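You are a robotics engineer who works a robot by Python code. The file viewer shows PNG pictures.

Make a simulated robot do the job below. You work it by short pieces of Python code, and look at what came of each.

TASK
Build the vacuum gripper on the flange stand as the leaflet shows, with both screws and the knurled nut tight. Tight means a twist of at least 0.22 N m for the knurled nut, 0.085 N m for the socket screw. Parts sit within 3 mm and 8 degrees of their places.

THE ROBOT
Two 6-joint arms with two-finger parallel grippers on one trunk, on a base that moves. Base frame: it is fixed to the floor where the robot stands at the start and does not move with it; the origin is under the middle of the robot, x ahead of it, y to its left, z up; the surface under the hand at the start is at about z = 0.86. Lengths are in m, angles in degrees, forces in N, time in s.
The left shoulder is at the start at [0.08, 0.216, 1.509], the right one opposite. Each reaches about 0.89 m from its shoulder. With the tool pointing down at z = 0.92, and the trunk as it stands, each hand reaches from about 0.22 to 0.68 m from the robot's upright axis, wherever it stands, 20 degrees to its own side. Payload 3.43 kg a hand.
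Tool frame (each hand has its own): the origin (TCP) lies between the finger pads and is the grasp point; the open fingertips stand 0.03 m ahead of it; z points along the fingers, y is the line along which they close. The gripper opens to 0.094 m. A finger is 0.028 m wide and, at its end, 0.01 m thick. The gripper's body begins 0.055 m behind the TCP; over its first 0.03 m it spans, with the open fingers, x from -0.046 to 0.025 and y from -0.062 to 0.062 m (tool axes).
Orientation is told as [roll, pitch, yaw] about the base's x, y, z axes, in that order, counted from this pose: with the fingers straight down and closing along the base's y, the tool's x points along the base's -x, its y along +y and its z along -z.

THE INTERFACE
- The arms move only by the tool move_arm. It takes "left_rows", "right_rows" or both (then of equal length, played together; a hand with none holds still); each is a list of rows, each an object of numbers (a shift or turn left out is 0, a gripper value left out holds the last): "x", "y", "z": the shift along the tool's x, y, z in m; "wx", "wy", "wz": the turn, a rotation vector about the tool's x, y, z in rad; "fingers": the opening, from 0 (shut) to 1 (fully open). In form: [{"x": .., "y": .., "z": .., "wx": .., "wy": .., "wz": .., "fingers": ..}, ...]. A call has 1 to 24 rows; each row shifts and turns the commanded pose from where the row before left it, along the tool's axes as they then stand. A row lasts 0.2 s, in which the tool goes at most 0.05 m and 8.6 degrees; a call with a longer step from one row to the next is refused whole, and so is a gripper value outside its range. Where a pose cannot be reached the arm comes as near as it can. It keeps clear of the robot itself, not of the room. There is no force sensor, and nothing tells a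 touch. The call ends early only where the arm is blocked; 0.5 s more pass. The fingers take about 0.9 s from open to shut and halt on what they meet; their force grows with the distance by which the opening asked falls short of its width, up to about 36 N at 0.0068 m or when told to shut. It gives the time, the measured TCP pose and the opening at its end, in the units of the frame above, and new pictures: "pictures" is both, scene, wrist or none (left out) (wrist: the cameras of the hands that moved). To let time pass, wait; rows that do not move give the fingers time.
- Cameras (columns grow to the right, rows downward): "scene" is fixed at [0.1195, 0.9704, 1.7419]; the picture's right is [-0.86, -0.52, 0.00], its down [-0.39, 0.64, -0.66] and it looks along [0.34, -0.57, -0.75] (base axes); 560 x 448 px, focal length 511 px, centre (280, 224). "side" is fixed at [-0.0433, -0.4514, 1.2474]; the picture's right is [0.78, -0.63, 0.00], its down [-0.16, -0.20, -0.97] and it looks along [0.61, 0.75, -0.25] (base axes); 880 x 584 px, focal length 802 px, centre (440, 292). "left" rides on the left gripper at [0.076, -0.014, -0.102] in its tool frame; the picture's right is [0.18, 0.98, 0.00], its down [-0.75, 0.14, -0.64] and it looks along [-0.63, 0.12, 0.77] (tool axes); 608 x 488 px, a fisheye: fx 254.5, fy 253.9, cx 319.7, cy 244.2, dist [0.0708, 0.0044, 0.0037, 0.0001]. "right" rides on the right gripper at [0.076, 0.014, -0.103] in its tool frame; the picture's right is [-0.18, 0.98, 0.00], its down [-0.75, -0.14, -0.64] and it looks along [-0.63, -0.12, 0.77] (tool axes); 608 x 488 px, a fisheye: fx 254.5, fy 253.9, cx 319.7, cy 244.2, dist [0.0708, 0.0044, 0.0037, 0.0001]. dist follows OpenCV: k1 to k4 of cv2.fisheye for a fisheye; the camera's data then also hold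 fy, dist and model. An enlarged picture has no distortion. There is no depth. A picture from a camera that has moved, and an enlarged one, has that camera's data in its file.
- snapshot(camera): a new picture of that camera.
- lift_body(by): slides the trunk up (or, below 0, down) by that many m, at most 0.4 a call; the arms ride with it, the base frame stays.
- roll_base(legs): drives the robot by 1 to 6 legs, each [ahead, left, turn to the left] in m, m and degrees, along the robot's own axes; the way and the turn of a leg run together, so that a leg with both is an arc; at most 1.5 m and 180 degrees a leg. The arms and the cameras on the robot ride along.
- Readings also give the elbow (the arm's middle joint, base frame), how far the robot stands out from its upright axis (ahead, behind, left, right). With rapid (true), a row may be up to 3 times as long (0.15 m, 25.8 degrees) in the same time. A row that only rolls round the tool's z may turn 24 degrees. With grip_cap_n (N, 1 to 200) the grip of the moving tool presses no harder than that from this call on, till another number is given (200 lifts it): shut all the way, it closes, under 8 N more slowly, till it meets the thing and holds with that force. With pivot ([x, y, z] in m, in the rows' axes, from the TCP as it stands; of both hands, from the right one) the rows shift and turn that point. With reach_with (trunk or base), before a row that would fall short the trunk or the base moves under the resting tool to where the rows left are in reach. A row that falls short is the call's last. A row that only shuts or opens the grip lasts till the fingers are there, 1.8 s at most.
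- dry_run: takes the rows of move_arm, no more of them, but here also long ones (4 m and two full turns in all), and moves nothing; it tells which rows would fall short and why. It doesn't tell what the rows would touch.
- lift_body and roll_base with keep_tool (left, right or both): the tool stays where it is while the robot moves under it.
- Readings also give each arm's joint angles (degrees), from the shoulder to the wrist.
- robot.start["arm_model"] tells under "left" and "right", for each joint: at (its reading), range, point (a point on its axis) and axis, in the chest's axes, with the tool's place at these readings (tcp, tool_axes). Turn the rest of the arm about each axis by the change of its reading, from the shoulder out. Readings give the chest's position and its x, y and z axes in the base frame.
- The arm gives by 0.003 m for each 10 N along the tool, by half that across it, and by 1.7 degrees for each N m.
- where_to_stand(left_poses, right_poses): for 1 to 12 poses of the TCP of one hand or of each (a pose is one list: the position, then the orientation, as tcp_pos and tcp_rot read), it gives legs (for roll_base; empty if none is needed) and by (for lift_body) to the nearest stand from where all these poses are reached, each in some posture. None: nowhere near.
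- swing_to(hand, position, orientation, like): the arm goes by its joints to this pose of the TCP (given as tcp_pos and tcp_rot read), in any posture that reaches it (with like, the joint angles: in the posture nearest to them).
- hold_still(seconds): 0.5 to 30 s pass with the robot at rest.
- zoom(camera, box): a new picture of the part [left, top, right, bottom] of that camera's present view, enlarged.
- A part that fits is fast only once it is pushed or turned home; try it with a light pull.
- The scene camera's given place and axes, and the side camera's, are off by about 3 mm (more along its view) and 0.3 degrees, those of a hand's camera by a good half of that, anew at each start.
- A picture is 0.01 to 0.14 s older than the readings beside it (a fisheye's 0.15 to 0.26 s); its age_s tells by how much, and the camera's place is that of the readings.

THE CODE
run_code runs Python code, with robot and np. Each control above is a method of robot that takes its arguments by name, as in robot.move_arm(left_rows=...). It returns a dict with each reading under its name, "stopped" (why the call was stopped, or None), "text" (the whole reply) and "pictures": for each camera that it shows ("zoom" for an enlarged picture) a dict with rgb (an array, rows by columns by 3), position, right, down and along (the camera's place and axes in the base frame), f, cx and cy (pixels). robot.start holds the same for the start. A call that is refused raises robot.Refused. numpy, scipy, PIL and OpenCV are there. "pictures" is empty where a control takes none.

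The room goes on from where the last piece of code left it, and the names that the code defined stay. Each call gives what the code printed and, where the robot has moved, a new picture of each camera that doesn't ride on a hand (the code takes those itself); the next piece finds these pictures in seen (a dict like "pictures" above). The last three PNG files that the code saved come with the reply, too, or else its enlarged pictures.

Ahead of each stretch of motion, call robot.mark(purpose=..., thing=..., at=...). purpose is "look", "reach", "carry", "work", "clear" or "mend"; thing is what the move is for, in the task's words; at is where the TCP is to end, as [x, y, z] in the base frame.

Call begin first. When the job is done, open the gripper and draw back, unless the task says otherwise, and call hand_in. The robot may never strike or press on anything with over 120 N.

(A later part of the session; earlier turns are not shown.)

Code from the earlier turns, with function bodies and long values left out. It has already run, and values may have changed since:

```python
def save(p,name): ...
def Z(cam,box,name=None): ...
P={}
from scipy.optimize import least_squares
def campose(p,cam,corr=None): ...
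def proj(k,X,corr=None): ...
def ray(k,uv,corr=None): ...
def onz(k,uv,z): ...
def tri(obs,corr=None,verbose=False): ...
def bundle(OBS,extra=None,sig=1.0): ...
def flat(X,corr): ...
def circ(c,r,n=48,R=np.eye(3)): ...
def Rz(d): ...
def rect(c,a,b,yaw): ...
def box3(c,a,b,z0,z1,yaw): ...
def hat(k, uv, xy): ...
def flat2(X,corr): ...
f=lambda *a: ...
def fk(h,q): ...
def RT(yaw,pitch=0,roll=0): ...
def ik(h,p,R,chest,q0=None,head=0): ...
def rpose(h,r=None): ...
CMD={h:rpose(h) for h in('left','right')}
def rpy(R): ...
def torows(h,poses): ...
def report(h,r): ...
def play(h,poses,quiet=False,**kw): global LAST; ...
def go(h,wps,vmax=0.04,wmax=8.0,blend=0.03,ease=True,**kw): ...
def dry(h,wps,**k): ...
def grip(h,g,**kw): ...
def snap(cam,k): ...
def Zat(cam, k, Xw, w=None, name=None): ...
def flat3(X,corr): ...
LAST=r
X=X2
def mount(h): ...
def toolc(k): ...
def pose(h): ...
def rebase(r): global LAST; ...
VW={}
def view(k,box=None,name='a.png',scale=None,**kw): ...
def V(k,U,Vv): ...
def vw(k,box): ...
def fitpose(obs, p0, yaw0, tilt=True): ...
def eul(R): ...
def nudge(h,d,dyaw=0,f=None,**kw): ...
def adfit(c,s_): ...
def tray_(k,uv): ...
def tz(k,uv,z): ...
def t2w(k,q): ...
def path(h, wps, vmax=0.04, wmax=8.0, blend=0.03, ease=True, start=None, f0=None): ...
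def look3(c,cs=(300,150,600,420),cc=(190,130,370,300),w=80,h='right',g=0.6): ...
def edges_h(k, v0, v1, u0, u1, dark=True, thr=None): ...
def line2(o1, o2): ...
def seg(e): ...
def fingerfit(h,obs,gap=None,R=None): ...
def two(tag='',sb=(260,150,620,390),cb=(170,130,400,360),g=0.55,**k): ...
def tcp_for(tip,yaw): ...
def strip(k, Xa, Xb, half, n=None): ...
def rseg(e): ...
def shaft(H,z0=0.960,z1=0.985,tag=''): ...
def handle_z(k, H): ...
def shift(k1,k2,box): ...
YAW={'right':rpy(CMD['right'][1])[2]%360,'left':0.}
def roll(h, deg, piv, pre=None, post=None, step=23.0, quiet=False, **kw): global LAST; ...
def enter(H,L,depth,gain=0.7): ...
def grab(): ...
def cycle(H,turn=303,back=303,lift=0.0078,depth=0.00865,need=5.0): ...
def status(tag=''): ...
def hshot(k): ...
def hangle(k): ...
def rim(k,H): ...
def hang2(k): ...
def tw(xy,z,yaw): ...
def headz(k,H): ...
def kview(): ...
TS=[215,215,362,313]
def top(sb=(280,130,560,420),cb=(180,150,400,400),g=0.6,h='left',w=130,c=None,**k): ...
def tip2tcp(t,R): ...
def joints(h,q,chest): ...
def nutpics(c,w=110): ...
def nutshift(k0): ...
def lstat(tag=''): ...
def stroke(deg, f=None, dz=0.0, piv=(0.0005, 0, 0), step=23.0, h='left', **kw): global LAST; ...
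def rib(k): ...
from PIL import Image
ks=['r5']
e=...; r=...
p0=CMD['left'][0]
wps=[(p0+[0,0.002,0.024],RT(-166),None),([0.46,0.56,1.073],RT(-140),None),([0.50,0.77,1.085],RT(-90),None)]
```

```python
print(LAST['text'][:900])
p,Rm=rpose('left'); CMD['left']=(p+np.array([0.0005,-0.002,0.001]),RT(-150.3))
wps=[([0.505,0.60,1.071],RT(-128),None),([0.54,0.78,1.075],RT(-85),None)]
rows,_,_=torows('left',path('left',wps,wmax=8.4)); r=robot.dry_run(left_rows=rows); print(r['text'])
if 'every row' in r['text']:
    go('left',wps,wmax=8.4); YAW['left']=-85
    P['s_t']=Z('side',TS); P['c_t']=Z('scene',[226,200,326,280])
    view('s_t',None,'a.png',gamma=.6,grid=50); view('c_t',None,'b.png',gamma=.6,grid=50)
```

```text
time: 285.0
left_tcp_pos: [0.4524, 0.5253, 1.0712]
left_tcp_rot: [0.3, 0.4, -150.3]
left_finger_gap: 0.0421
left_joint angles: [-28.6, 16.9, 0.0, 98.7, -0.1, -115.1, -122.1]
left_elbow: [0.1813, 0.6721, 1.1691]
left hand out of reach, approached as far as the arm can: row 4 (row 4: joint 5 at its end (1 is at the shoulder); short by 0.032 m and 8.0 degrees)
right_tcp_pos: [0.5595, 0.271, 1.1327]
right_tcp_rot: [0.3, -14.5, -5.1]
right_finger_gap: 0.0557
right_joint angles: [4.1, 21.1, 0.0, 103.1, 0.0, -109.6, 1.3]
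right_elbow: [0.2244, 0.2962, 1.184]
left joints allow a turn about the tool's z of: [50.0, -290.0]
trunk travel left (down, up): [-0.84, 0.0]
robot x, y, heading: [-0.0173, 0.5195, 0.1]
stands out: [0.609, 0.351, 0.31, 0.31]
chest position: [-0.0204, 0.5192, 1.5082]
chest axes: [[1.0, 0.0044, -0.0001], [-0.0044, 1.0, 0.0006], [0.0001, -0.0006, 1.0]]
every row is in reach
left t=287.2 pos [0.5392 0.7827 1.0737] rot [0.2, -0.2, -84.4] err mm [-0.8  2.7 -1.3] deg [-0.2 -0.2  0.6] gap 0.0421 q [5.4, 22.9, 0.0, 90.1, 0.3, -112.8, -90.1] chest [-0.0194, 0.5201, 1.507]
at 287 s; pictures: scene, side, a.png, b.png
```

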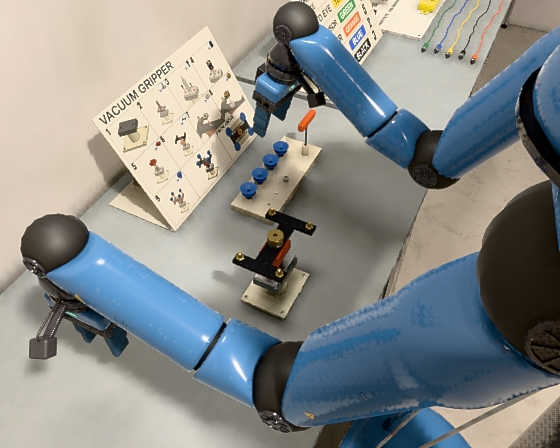

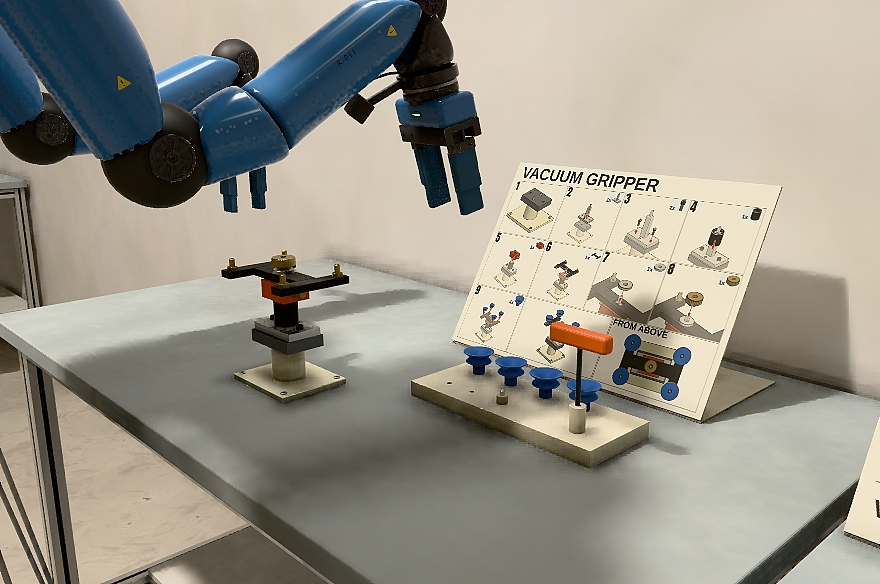

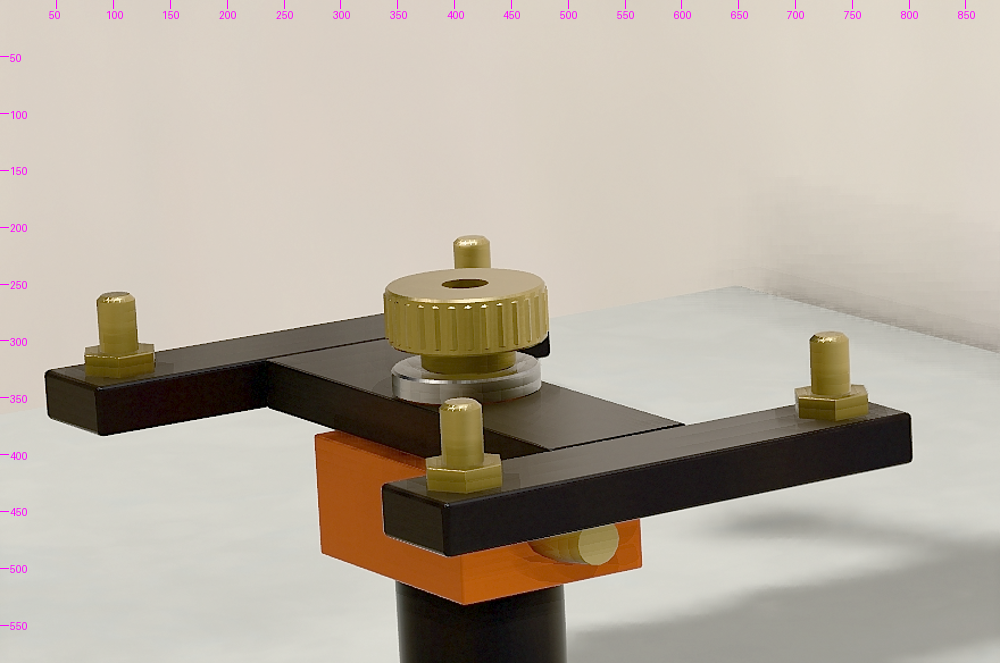

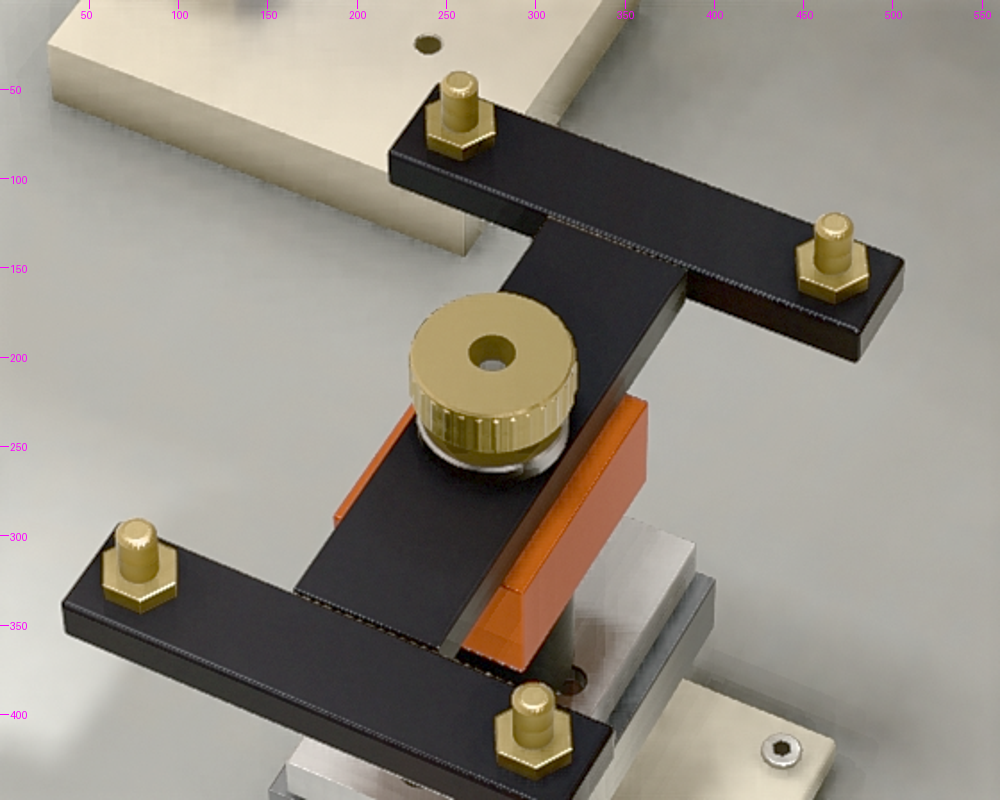

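```python
P['s_N']=P['s_t']; P['c_N']=P['c_t']; VW['s_N']=VW['s_t']; VW['c_N']=VW['c_t']
NP={'NL':((116,295.5),(533,692.5)),'FL':((471.5,238.5),(136.5,528.5)),'NR':((460,402),(834,221.5)),'FR':((828.5,335),(460,80))}
NU={}
for k,(a,b) in NP.items():
    NU[k]={'s_N':V('s_N',*a),'c_N':V('c_N',*b)}; X['n'+k]=tri(NU[k],verbose=True)
def montage(items,name,half=30,s=8,g=.7):
    from PIL import ImageDraw
    W=2*half*s; im=Image.new('RGB',(W*min(4,len(items)),W*((len(items)+3)//4)))
    for i,(k,uv) in enumerate(items):
        l,t=int(round(uv[0]))-half,int(round(uv[1]))-half
        a=Image.fromarray((255*(P[k]['rgb']/255.)**g).astype(np.uint8)).crop((l,t,l+2*half,t+2*half)).resize((W,W),Image.BICUBIC); d=ImageDraw.Draw(a)
        x,y=(uv[0]-l)*s,(uv[1]-t)*s; d.line([x-6,y,x+6,y],fill='red'); d.line([x,y-6,x,y+6],fill='red')
        im.paste(a,((i%4)*W,(i//4)*W))
    im.save(name)
montage([('s_N',NU[k]['s_N']) for k in NU]+[('c_N',NU[k]['c_N']) for k in NU],'a.png',half=22,s=7)
Zat('side','s_c',(X['cup2']+X['cup3'])/2,170); view('s_c',None,'b.png',gamma=.7,grid=50)
Zat('scene','c_c',(X['cup2']+X['cup3'])/2,100); view('c_c',None,'c.png',gamma=.7,grid=50)
```

```text
[0.3923 0.5186 1.0243] {'s_N': [0.6, -0.4], 'c_N': [0.6, 0.8]}
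[0.472  0.524  1.0242] {'s_N': [0.3, -0.2], 'c_N': [0.3, 0.4]}
[0.4004 0.3952 1.0244] {'s_N': [0.3, -0.2], 'c_N': [0.3, 0.5]}
[0.48   0.4004 1.0243] {'s_N': [0.3, -0.2], 'c_N': [0.3, 0.5]}
at 287 s; pictures: a.png, b.png, c.png
```

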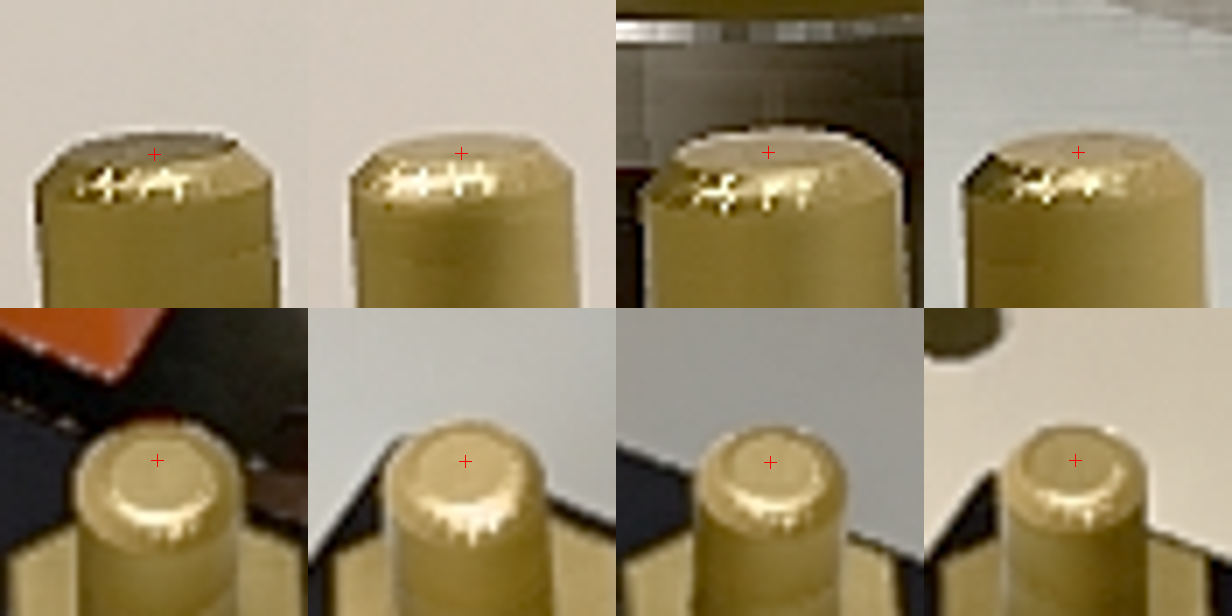

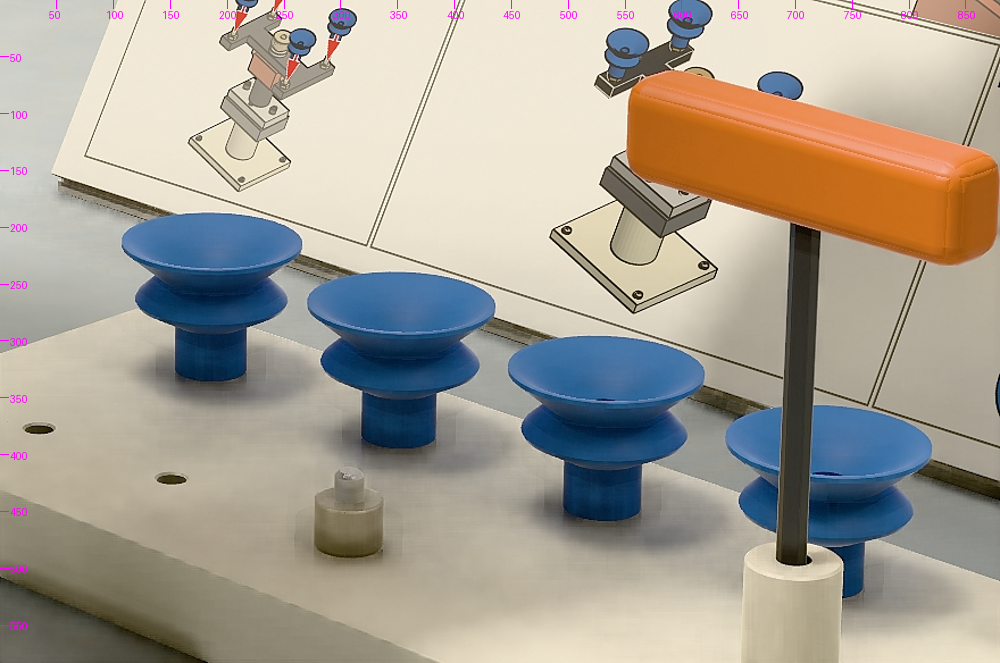

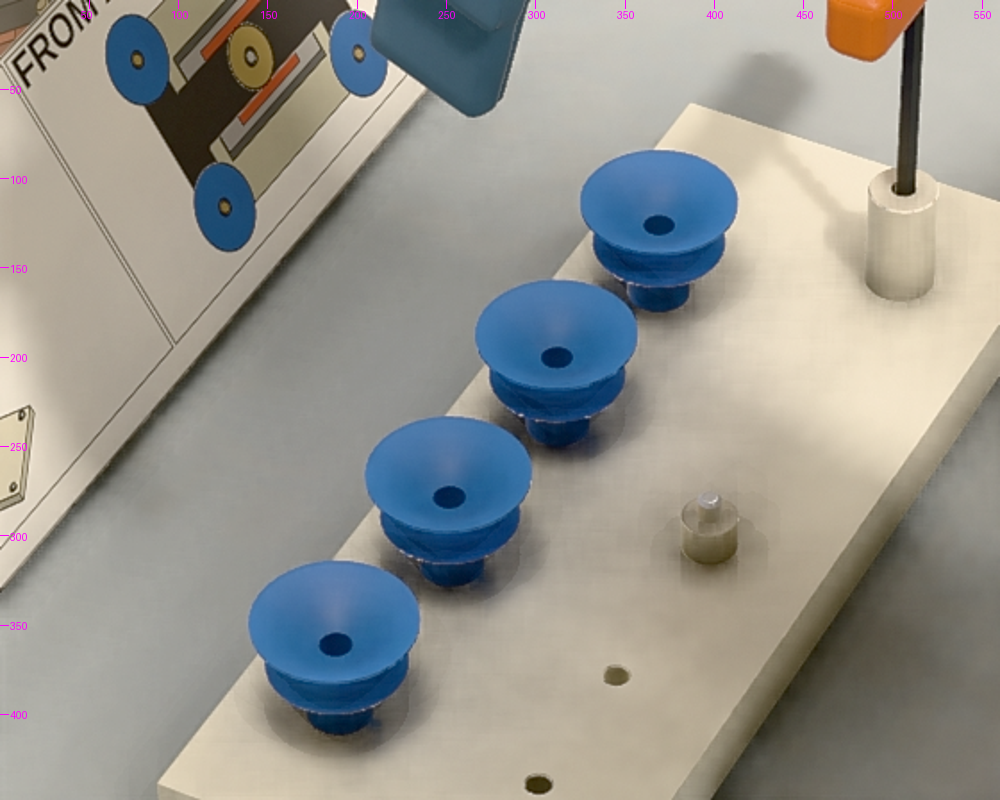

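```python
P['s_k']=Z('side',[520,300,640,380]); view('s_k',None,'a.png',gamma=.7,grid=50)
P['c_k']=Z('scene',[260,95,335,170]); view('c_k',None,'b.png',gamma=.7,grid=50)
P['s_g']=Z('side',[310,40,580,220]); view('s_g',None,'c.png',gamma=.6,grid=50)
```

```text
at 287 s; pictures: a.png, b.png, c.png
```

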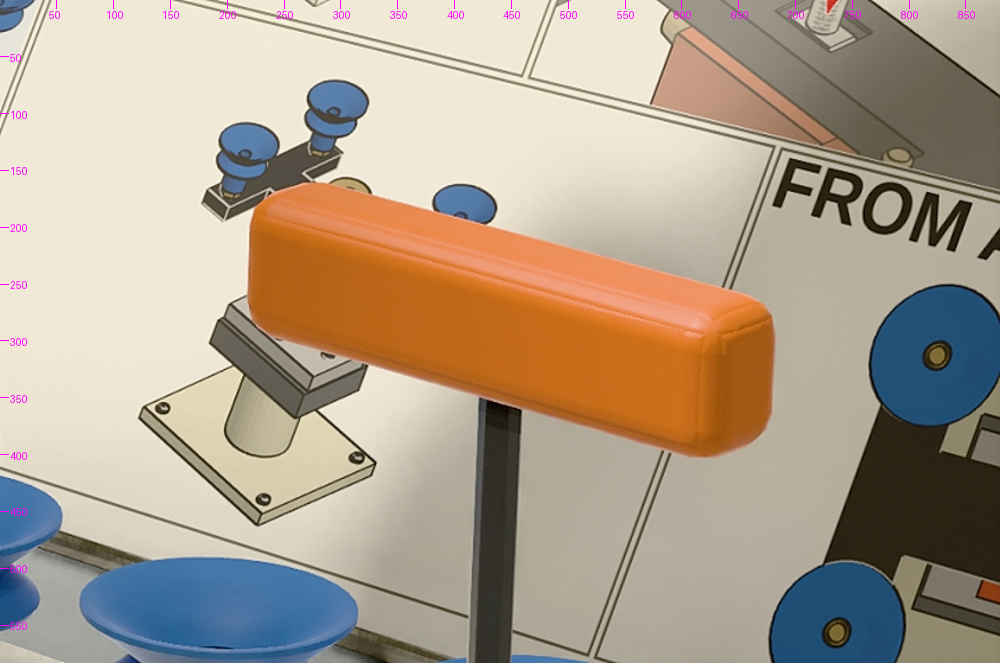

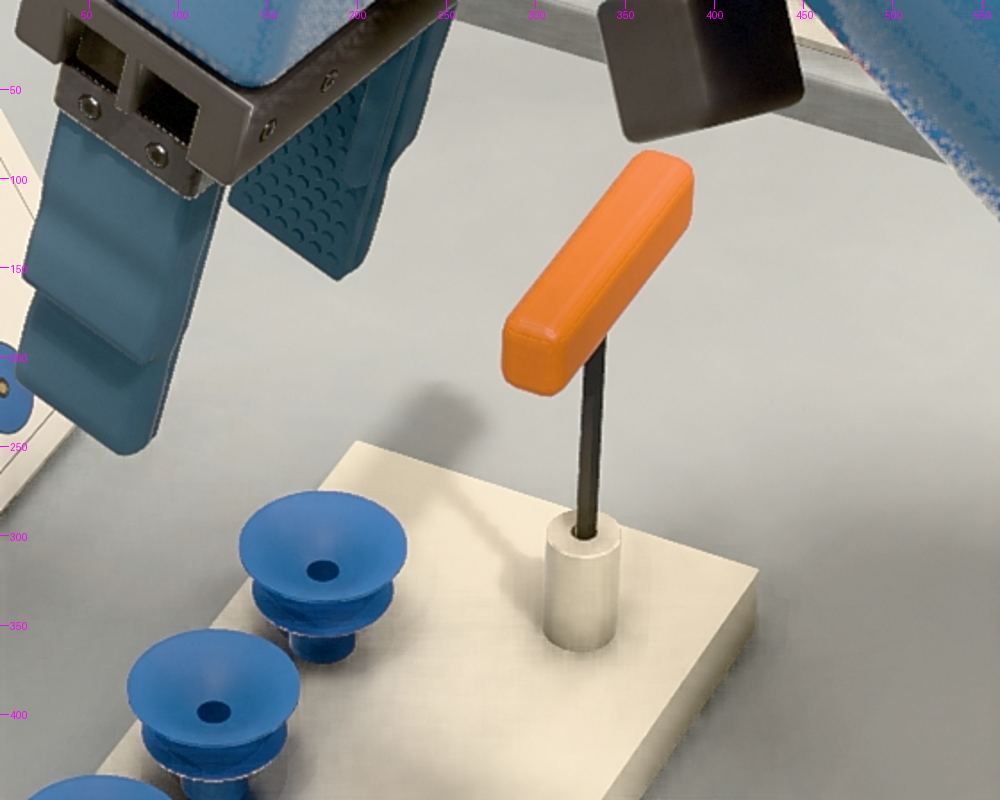

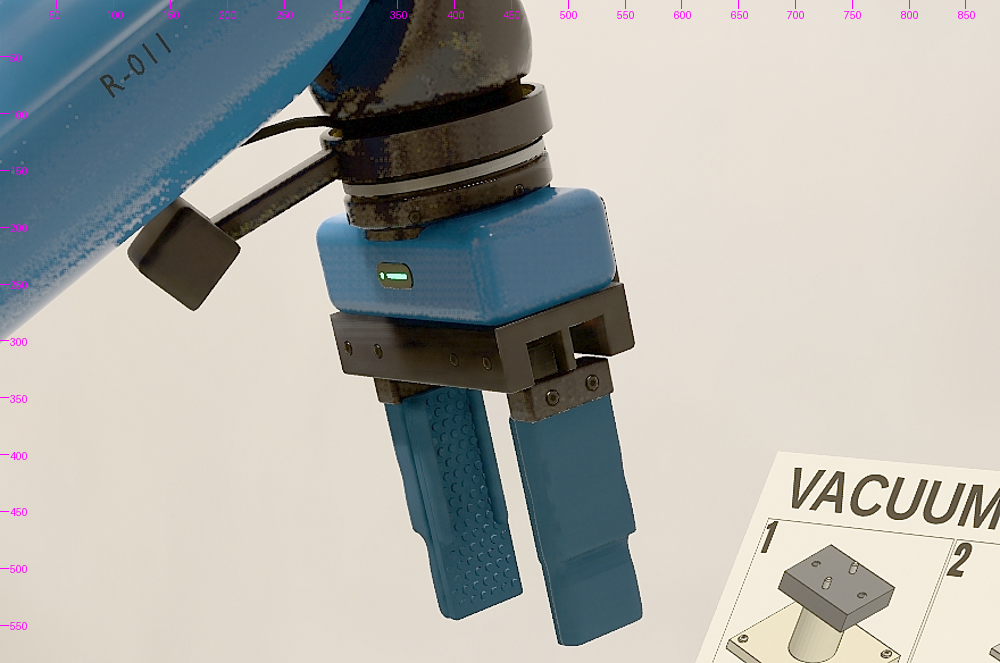

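```python
ha=tri({'s_k':V('s_k',283,190),'c_k':V('c_k',537,322)},verbose=True); hb=tri({'s_k':V('s_k',742,303),'c_k':V('c_k',668,156)},verbose=True)
for i,(a,b) in enumerate([((212,241.5),(334.5,622.5)),((401.5,304),(449,474.5)),((606.5,370.5),(556.5,335)),((829,441.5),(659,202.5))]):
    X['cup%d'%(i+1)]=tri({'s_c':V('s_c',*a),'c_c':V('c_c',*b)},verbose=True)
ax=(ha-hb)/np.linalg.norm(ha-hb); ex=np.cross(ax,[0,0,1]); ex/=np.linalg.norm(ex)
HP=np.array([hb+ax*t+ex*s+np.array([0,0,z]) for t in np.linspace(-0.003,np.linalg.norm(ha-hb)+0.003,30) for s in (-0.009,0,0.009) for z in (0,-0.005,-0.01,-0.015,-0.02)])
def boxd(pts,lo,hi): return np.linalg.norm(np.maximum(np.maximum(np.array(lo)-pts,pts-np.array(hi)),0),axis=1).min()
def clear(p,R):
    t=(HP-p)@R
    cam=np.linalg.norm(t-np.array([0.085,0.016,-0.114]),axis=1).min()-0.027
    return np.round(np.array([boxd(t,[-0.046,-0.055,-0.115],[0.026,0.055,-0.055]),cam])*1000,0)
ch=np.array(LAST['chest position'])
for tilt in (15,10,8,6,4):
    R=RT(4.4,-tilt); print('tilt',tilt)
    for c in (2,3,4):
        p=X['cup%d'%c]-R[:,2]*0.018
        q,e=ik('right',p,R,ch); print('  cup',c,np.round(p,3),clear(p,R),q,e)
    for k in ('FL','NL','FR','NR'):
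        p=X['n'+k]+[0,0,0.030+0.010]-R[:,2]*0.018
        q,e=ik('right',p,R,ch); print('  ',k,np.round(p,3),q,e)
```

```text
[0.5755 0.115  0.9954] {'s_k': [0.7, -0.8], 'c_k': [1.0, 2.7]}
[0.5818 0.0445 0.9959] {'s_k': [-0.6, 0.7], 'c_k': [-0.8, -2.4]}
[0.6179 0.2834 0.9095] {'s_c': [-0.2, 0.2], 'c_c': [-0.2, -0.4]}
[0.622  0.2274 0.9095] {'s_c': [-0.0, 0.0], 'c_c': [-0.0, -0.1]}
[0.6263 0.1716 0.9095] {'s_c': [-0.0, 0.0], 'c_c': [-0.0, -0.0]}
[0.6305 0.1158 0.9097] {'s_c': [-0.1, 0.1], 'c_c': [-0.1, -0.3]}
tilt 15
  cup 2 [0.617 0.227 0.927] [ 50. 107.] [  9.2  27.6   0.   54.9   3.8 -67.9 -14.5] 0.0
  cup 3 [0.622 0.171 0.927] [ 0. 59.] [ 15.1  31.4   0.   48.4   5.4 -65.8 -21.1] 0.0
  cup 4 [0.626 0.115 0.927] [ 0. 30.] [ 20.6  37.6   0.   37.5   7.1 -61.6 -27.7] 0.0
   FL [0.467 0.524 1.082] [ -31.3   12.9    0.   105.3   -6.9 -104.6   24.3] 0.0
   NL [0.388 0.518 1.082] [ -37.4    2.8    0.   118.4   -8.5 -108.3   29.4] 0.0
   FR [0.475 0.4   1.082] [ -14.2    6.9    0.   113.3   -2.6 -105.4    8.8] 0.0
   NR [0.396 0.395 1.082] [ -17.    -4.8    0.   126.8   -3.4 -107.3   11.2] 0.0
tilt 10
  cup 2 [0.619 0.227 0.927] [ 51. 105.] [  8.7  31.7   0.   48.6   2.4 -70.7 -13.7] 0.0
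  cup 3 [0.623 0.171 0.927] [ 4. 57.] [ 14.4  36.    0.   41.1   3.5 -67.7 -19.9] 0.0
  cup 4 [0.627 0.116 0.927] [ 4. 26.] [ 19.8  44.4   0.   25.4   4.7 -60.7 -26.2] 0.0
   FL [0.469 0.524 1.082] [ -30.2   15.6    0.   102.2   -4.6 -108.8   23.9] 0.0
   NL [0.389 0.518 1.082] [ -35.8    5.4    0.   116.    -5.6 -112.8   28.8] 0.0
   FR [0.477 0.4   1.082] [ -13.7    9.9    0.   110.2   -1.7 -110.2    8.6] 0.0
   NR [0.397 0.395 1.082] [ -16.3   -1.6    0.   124.3   -2.2 -112.8   10.8] 0.0
tilt 8
  cup 2 [0.619 0.227 0.927] [ 51. 105.] [  8.5  33.6   0.   45.6   1.9 -71.4 -13.4] 0.0
  cup 3 [0.624 0.171 0.927] [ 8. 56.] [ 14.2  38.3   0.   37.2   2.7 -67.9 -19.4] 0.0
  cup 4 [0.628 0.116 0.928] [ 7. 25.] [ 19.5  50.8   0.   12.5   3.9 -55.9 -25.9] 0.8
   FL [0.47  0.524 1.082] [ -29.7   16.7    0.   100.8   -3.6 -110.3   23.8] 0.0
   NL [0.39  0.518 1.082] [ -35.2    6.5    0.   114.9   -4.5 -114.4   28.6] 0.0
   FR [0.478 0.4   1.082] [ -13.6   11.1    0.   108.8   -1.4 -112.     8.5] 0.0
   NR [0.398 0.395 1.082] [ -16.    -0.4    0.   123.1   -1.8 -114.9   10.7] 0.0
tilt 6
  cup 2 [0.62  0.227 0.927] [ 51. 104.] [  8.3  35.7   0.   42.1   1.4 -71.9 -13.1] 0.0
  cup 3 [0.624 0.171 0.927] [11. 56.] [ 13.9  41.    0.   32.4   2.  -67.6 -19. ] 0.0
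  cup 4 [0.629 0.116 0.928] [10. 24.] [ 19.2  51.1   0.   12.5   2.8 -57.6 -25. ] 5.5
   FL [0.47  0.524 1.082] [ -29.3   17.8    0.    99.4   -2.7 -111.8   23.8] 0.0
   NL [0.39  0.518 1.082] [ -34.5    7.1    0.   113.6   -3.3 -115.    28.6] 4.2
   FR [0.478 0.4   1.082] [ -13.4   12.3    0.   107.4   -1.  -113.7    8.5] 0.0
   NR [0.399 0.395 1.082] [ -15.7   -0.     0.   121.8   -1.3 -115.    10.7] 7.0
tilt 4
  cup 2 [0.621 0.227 0.927] [ 52. 104.] [  8.1  38.1   0.   37.9   0.9 -72.1 -12.8] 0.0
  cup 3 [0.625 0.172 0.927] [14. 55.] [ 13.7  44.5   0.   25.6   1.4 -66.3 -18.6] 0.0
  cup 4 [0.629 0.116 0.928] [13. 24.] [ 18.9  51.4   0.   12.5   1.8 -59.2 -24.1] 10.4
   FL [0.471 0.524 1.082] [ -28.9   18.9    0.    97.9   -1.8 -113.2   23.7] 0.0
   NL [0.391 0.519 1.082] [ -33.9    7.6    0.   112.3   -2.2 -115.    28.5] 10.5
   FR [0.479 0.4   1.082] [ -13.2   13.3    0.   105.8   -0.7 -115.     8.5] 1.7
   NR [0.399 0.395 1.082] [ -15.4    0.4    0.   120.5   -0.9 -115.    10.6] 14.3
at 287 s; pictures: none, as the robot has not moved
```

```python
def cuppics(c,w=140,sw=147,cw=94):
    c=np.array(c); Zat('side','s_u',c,sw); Zat('scene','c_u',c,cw); Zat('right','R_u',c,w)
    u,v=proj('s_u',c); view('s_u',(u-190,v-150,u+190,v+170),'a.png',gamma=.7)
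    u,v=proj('c_u',c); view('c_u',(u-130,v-130,u+130,v+130),'b.png',gamma=.7)
    view('R_u',None,'c.png',gamma=.7,grid=50)
ERR=np.array([0.0,0.0015,-0.0015])
Rc=RT(4.4,-13); LT=np.array([0,0,0.018])
g=X['cup1']-Rc@LT-ERR
robot.mark(purpose='reach',thing='suction cup 1',at=g.round(4).tolist())
wps=[(g+[0,0,0.06],Rc,0.045),(g+[0,0,0.024],Rc,None)]
rows,_,_=torows('right',path('right',wps)); r=robot.dry_run(right_rows=rows); print(r['text'])
if 'every row' in r['text']:
    go('right',wps); cuppics(X['cup1']); pose('right')
```

```text
every row is in reach
right t=288.8 pos [0.6118 0.285  0.9496] rot [0.4, -12.6, 3.9] err mm [-2.1  3.4 -3. ] deg [ 0.4  0.4 -0.4] gap 0.0451 q [3.0, 25.8, 0.0, 62.0, 1.9, -75.3, -7.0] chest [-0.0194, 0.5202, 1.507]  
right cam-pose [0.6124 0.285  0.9487] [  0.37 -12.67   3.77] - cmd mm [-1.4  3.3 -3.9] deg [ 0.34  0.36 -0.55]
at 289 s; pictures: scene, side, a.png, b.png, c.png
```

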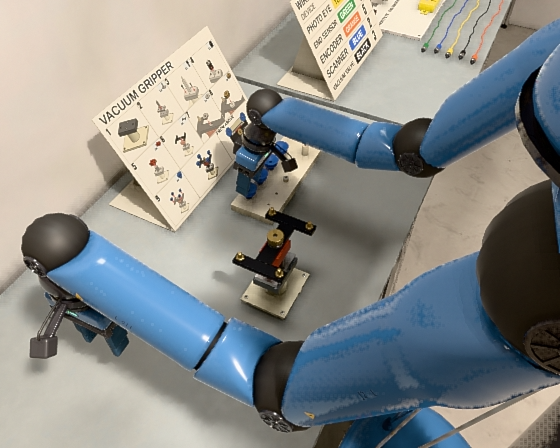

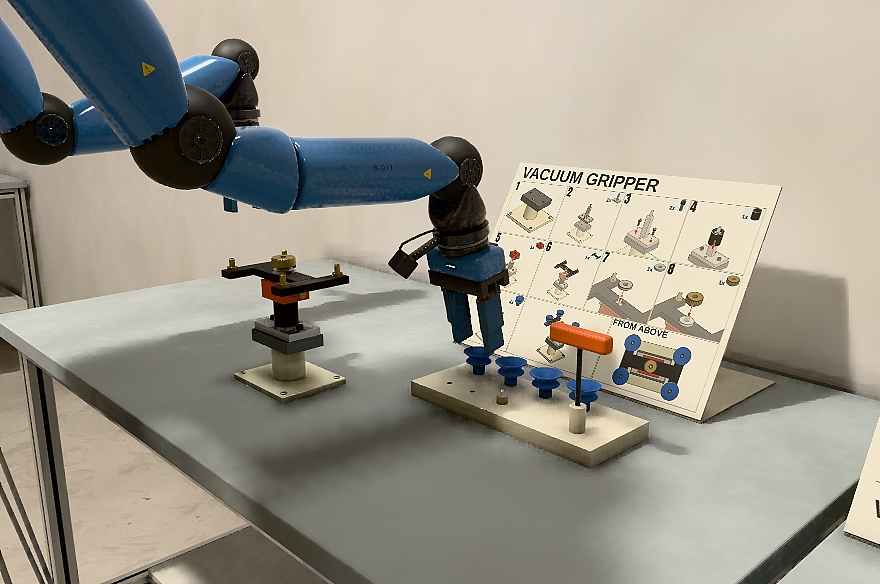

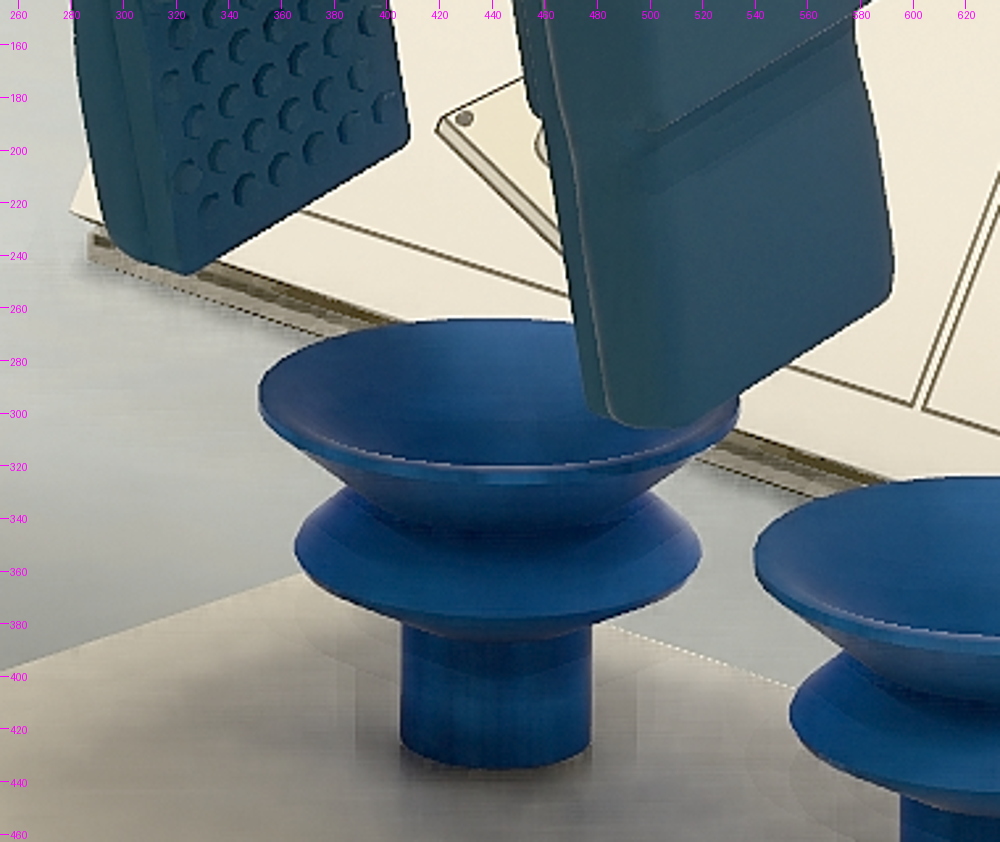

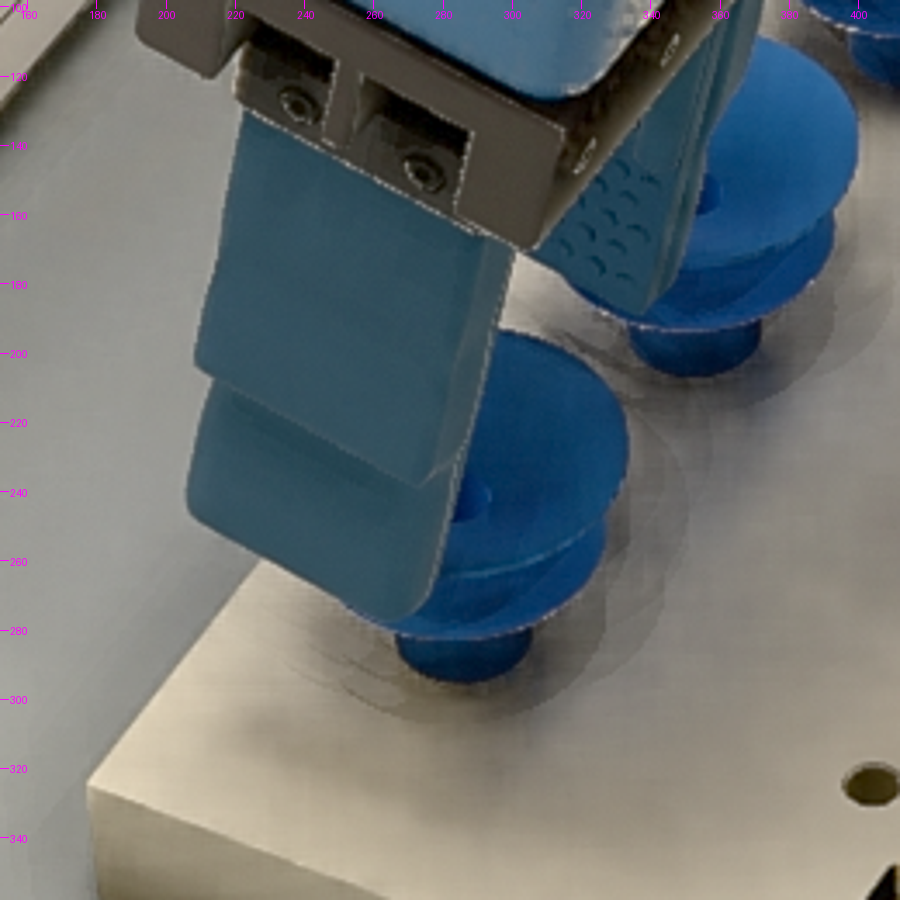

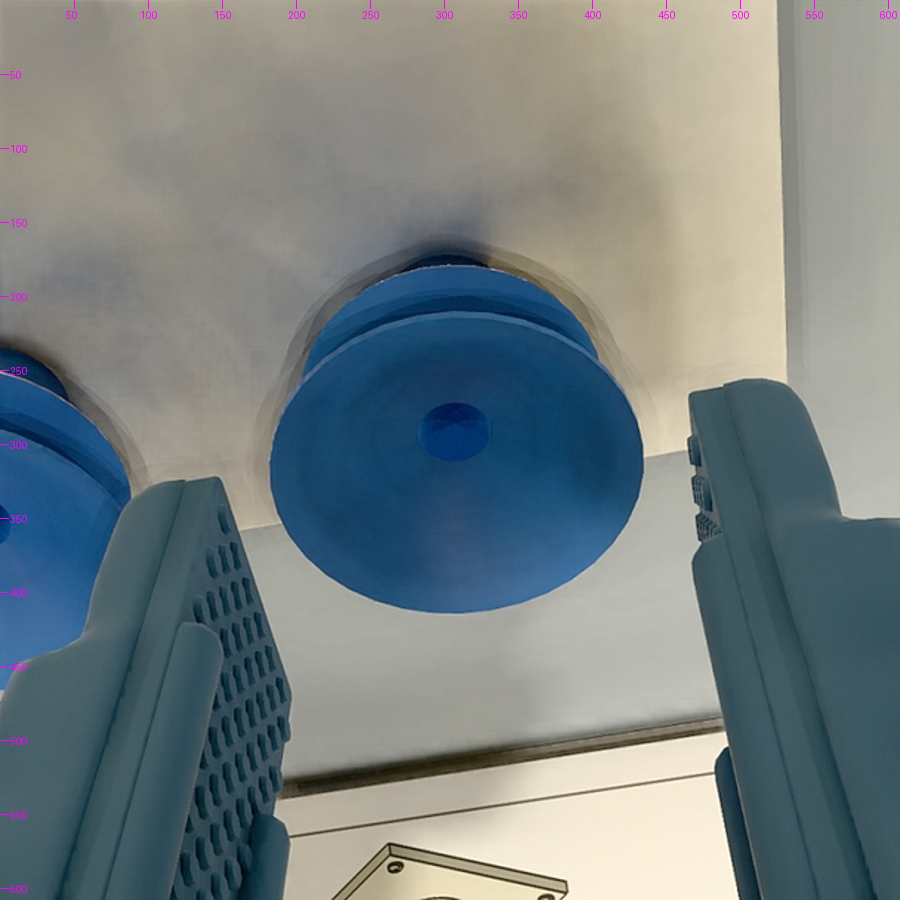

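```python
def rimfit(k,pts,r=0.020,viewed=True):
    p,Rt=toolc(k); n=Rt.T@np.array([0,0,1.0])
    rays=[tray_(k,V(k,*uv) if viewed else uv) for uv in pts]
    def f(c):
        out=[]
        for o,d in rays:
            q=o+d*((c-o)@n)/(d@n); out.append((np.linalg.norm(q-c)-r)*1000)
        return out
    s=least_squares(f,[0,0,0.03],x_scale=1e-3); print('lip in tool',np.round(s.x*1000,2),'res',np.round(s.fun,2)); return s.x
c=rimfit('R_u',[(271,470),(643,462),(452,613),(330,573),(590,567),(283,418),(632,410)])
p,Rt=toolc('R_u'); print(Rt.T@(X['cup1']-p)*1000)
ff=fingerfit('right',[('s_u',1,1,(325,247.5)),('s_u',-1,1,(409,196.5)),('s_u',1,-1,(477,298))]); print(ff[1].T@(X['cup1']-ff[0])*1000)
```

```text
lip in tool [ 3.18 -1.55 40.51] res [ 0.08 -0.11  0.1  -0.25  0.13  0.07 -0.02]
[ 3.3509 -2.1282 39.3433]
tcp [0.6211 0.2939 0.9446] [  0.37 -12.67   3.77] [-0.3 -0.3  1.  -0.1 -0.7  0.4]
[ 11.4675 -10.4484  33.3293]
at 289 s; pictures: none, as the robot has not moved
```

```python
def togrip(c,LT):
    d=toolc('R_u')[1]@(c-LT-np.array([0,-0.0003,0])); print('move',np.round(d*1000,1))
    p,R=CMD['right']
    go('right',[(p+np.array([d[0],d[1],-0.006]),R,None),(p+d,R,None)],vmax=0.012,blend=0.004)
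    return d
d=togrip(np.array([0.0032,-0.0016,0.0402]),LT)
cuppics(X['cup1'])
```

```text
move [  1.8  -1.  -22.4]
right t=289.8 pos [0.6142 0.2844 0.9269] rot [0.4, -12.6, 3.9] err mm [-1.5  3.8 -3.3] deg [ 0.4  0.4 -0.4] gap 0.0451 q [3.0, 27.2, 0.0, 55.7, 1.9, -70.3, -7.1] chest [-0.0195, 0.5204, 1.507]
at 290 s; pictures: scene, side, a.png, b.png, c.png
```

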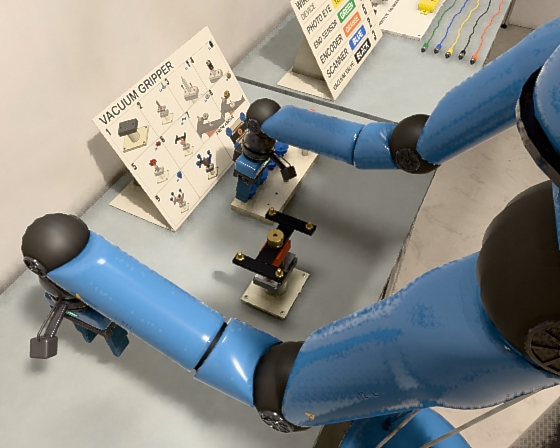

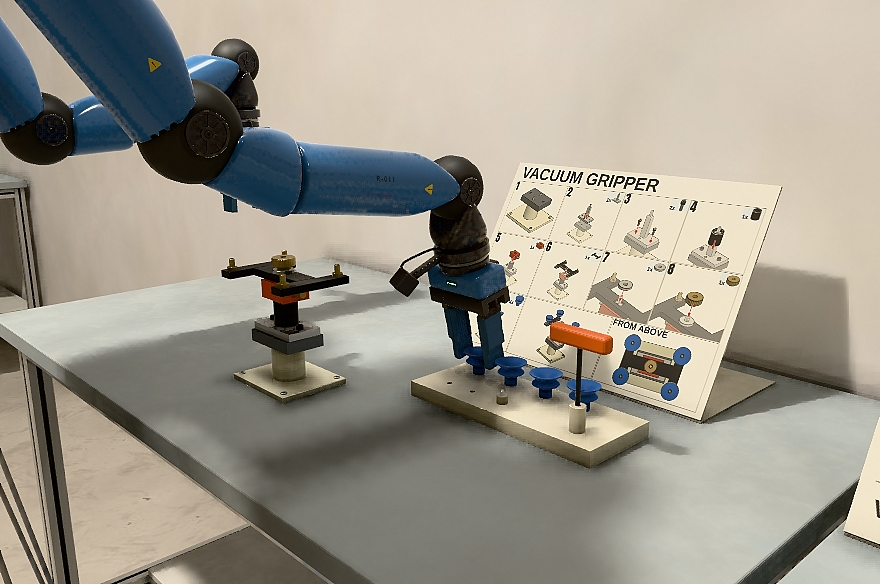

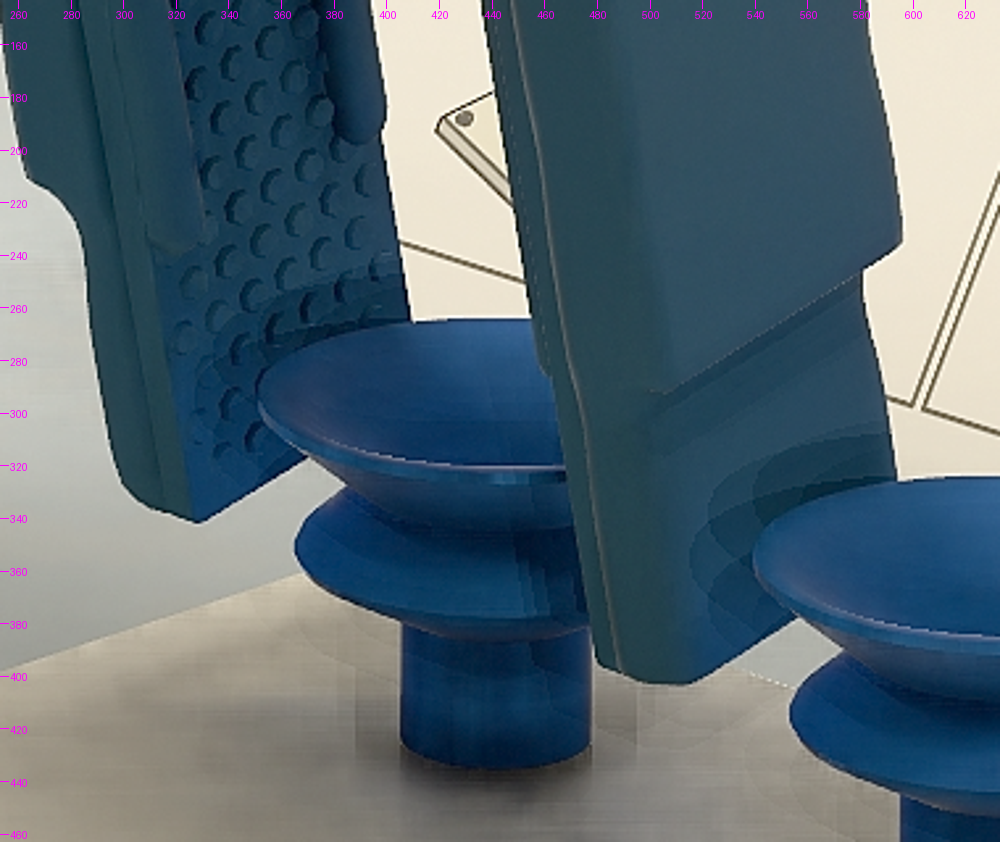

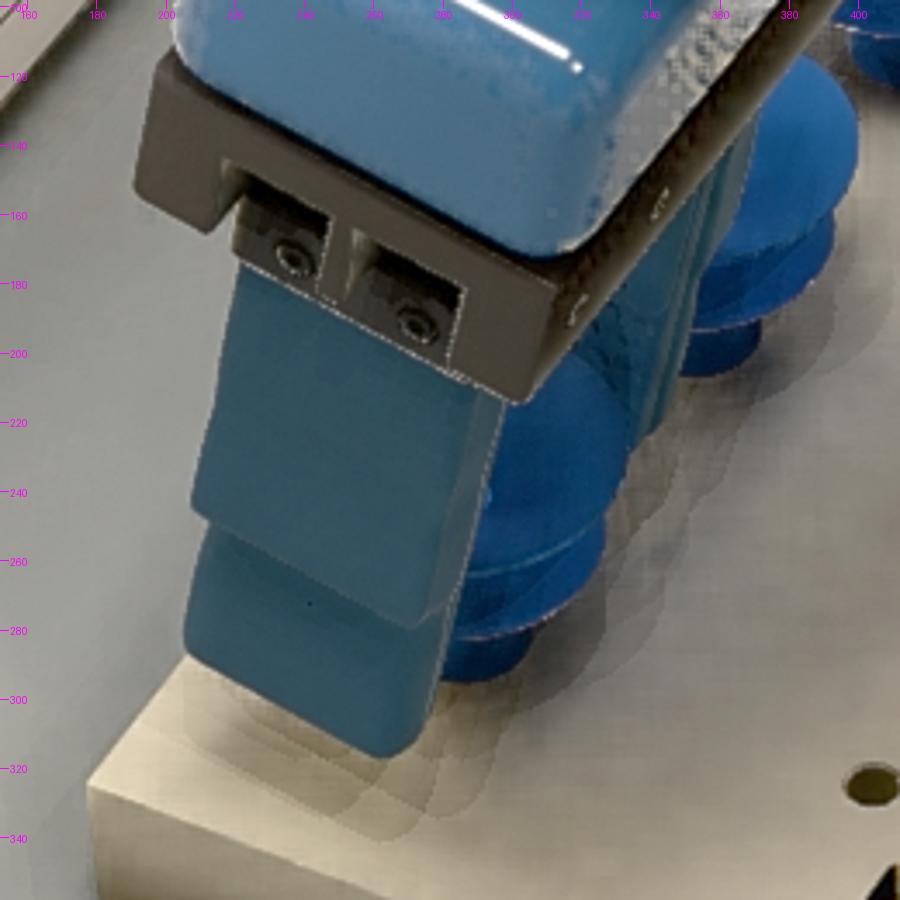

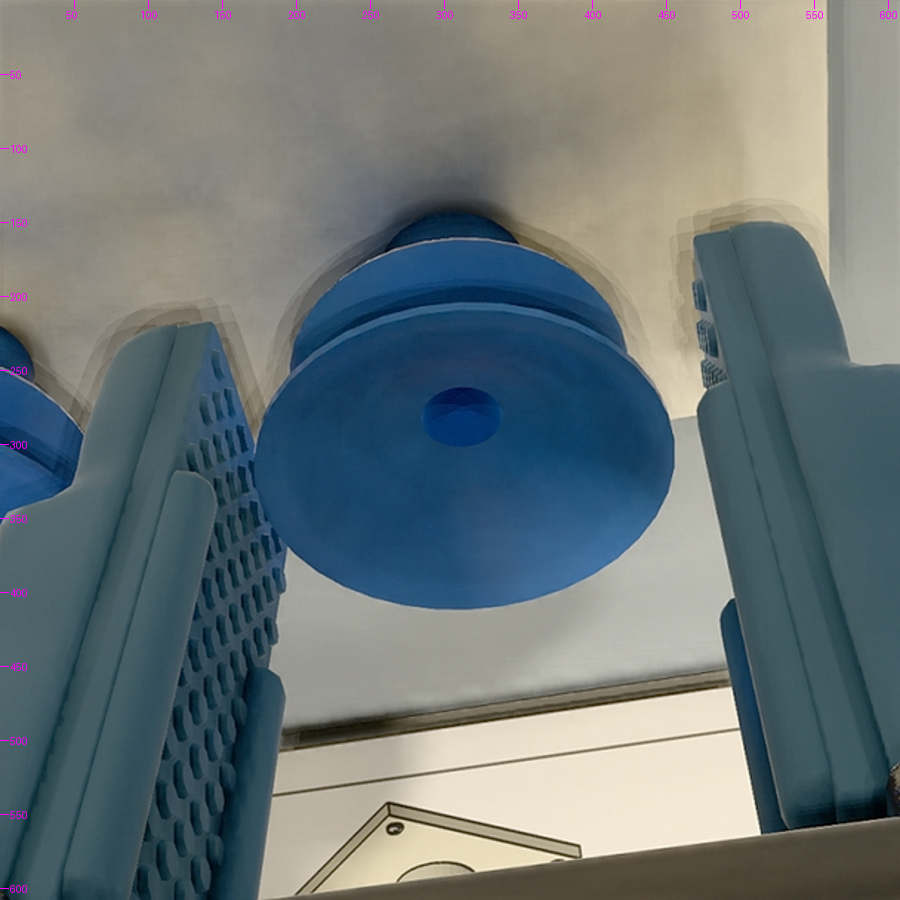

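```python
c=rimfit('R_u',[(254,462),(675,455),(458,609),(315,570),(610,565),(268,405),(662,400)])
P['s_u0']=P['s_u']; P['R_u0']=P['R_u']
grip('right',0.0,grip_cap_n=25)
cuppics(X['cup1'])
```

```text
lip in tool [-0.22 -1.33 16.88] res [-0.12 -0.08 -0.08 -0.02  0.18  0.16 -0.05]
right t=291.1 pos [0.6133 0.2843 0.9277] rot [0.2, -12.6, 4.4] err mm [-2.4  3.7 -2.5] deg [0.2 0.4 0. ] gap 0.039 q [3.1, 27.2, 0.0, 55.9, 2.0, -70.5, -7.8] chest [-0.0196, 0.5204, 1.507]
at 291 s; pictures: scene, side, a.png, b.png, c.png
```

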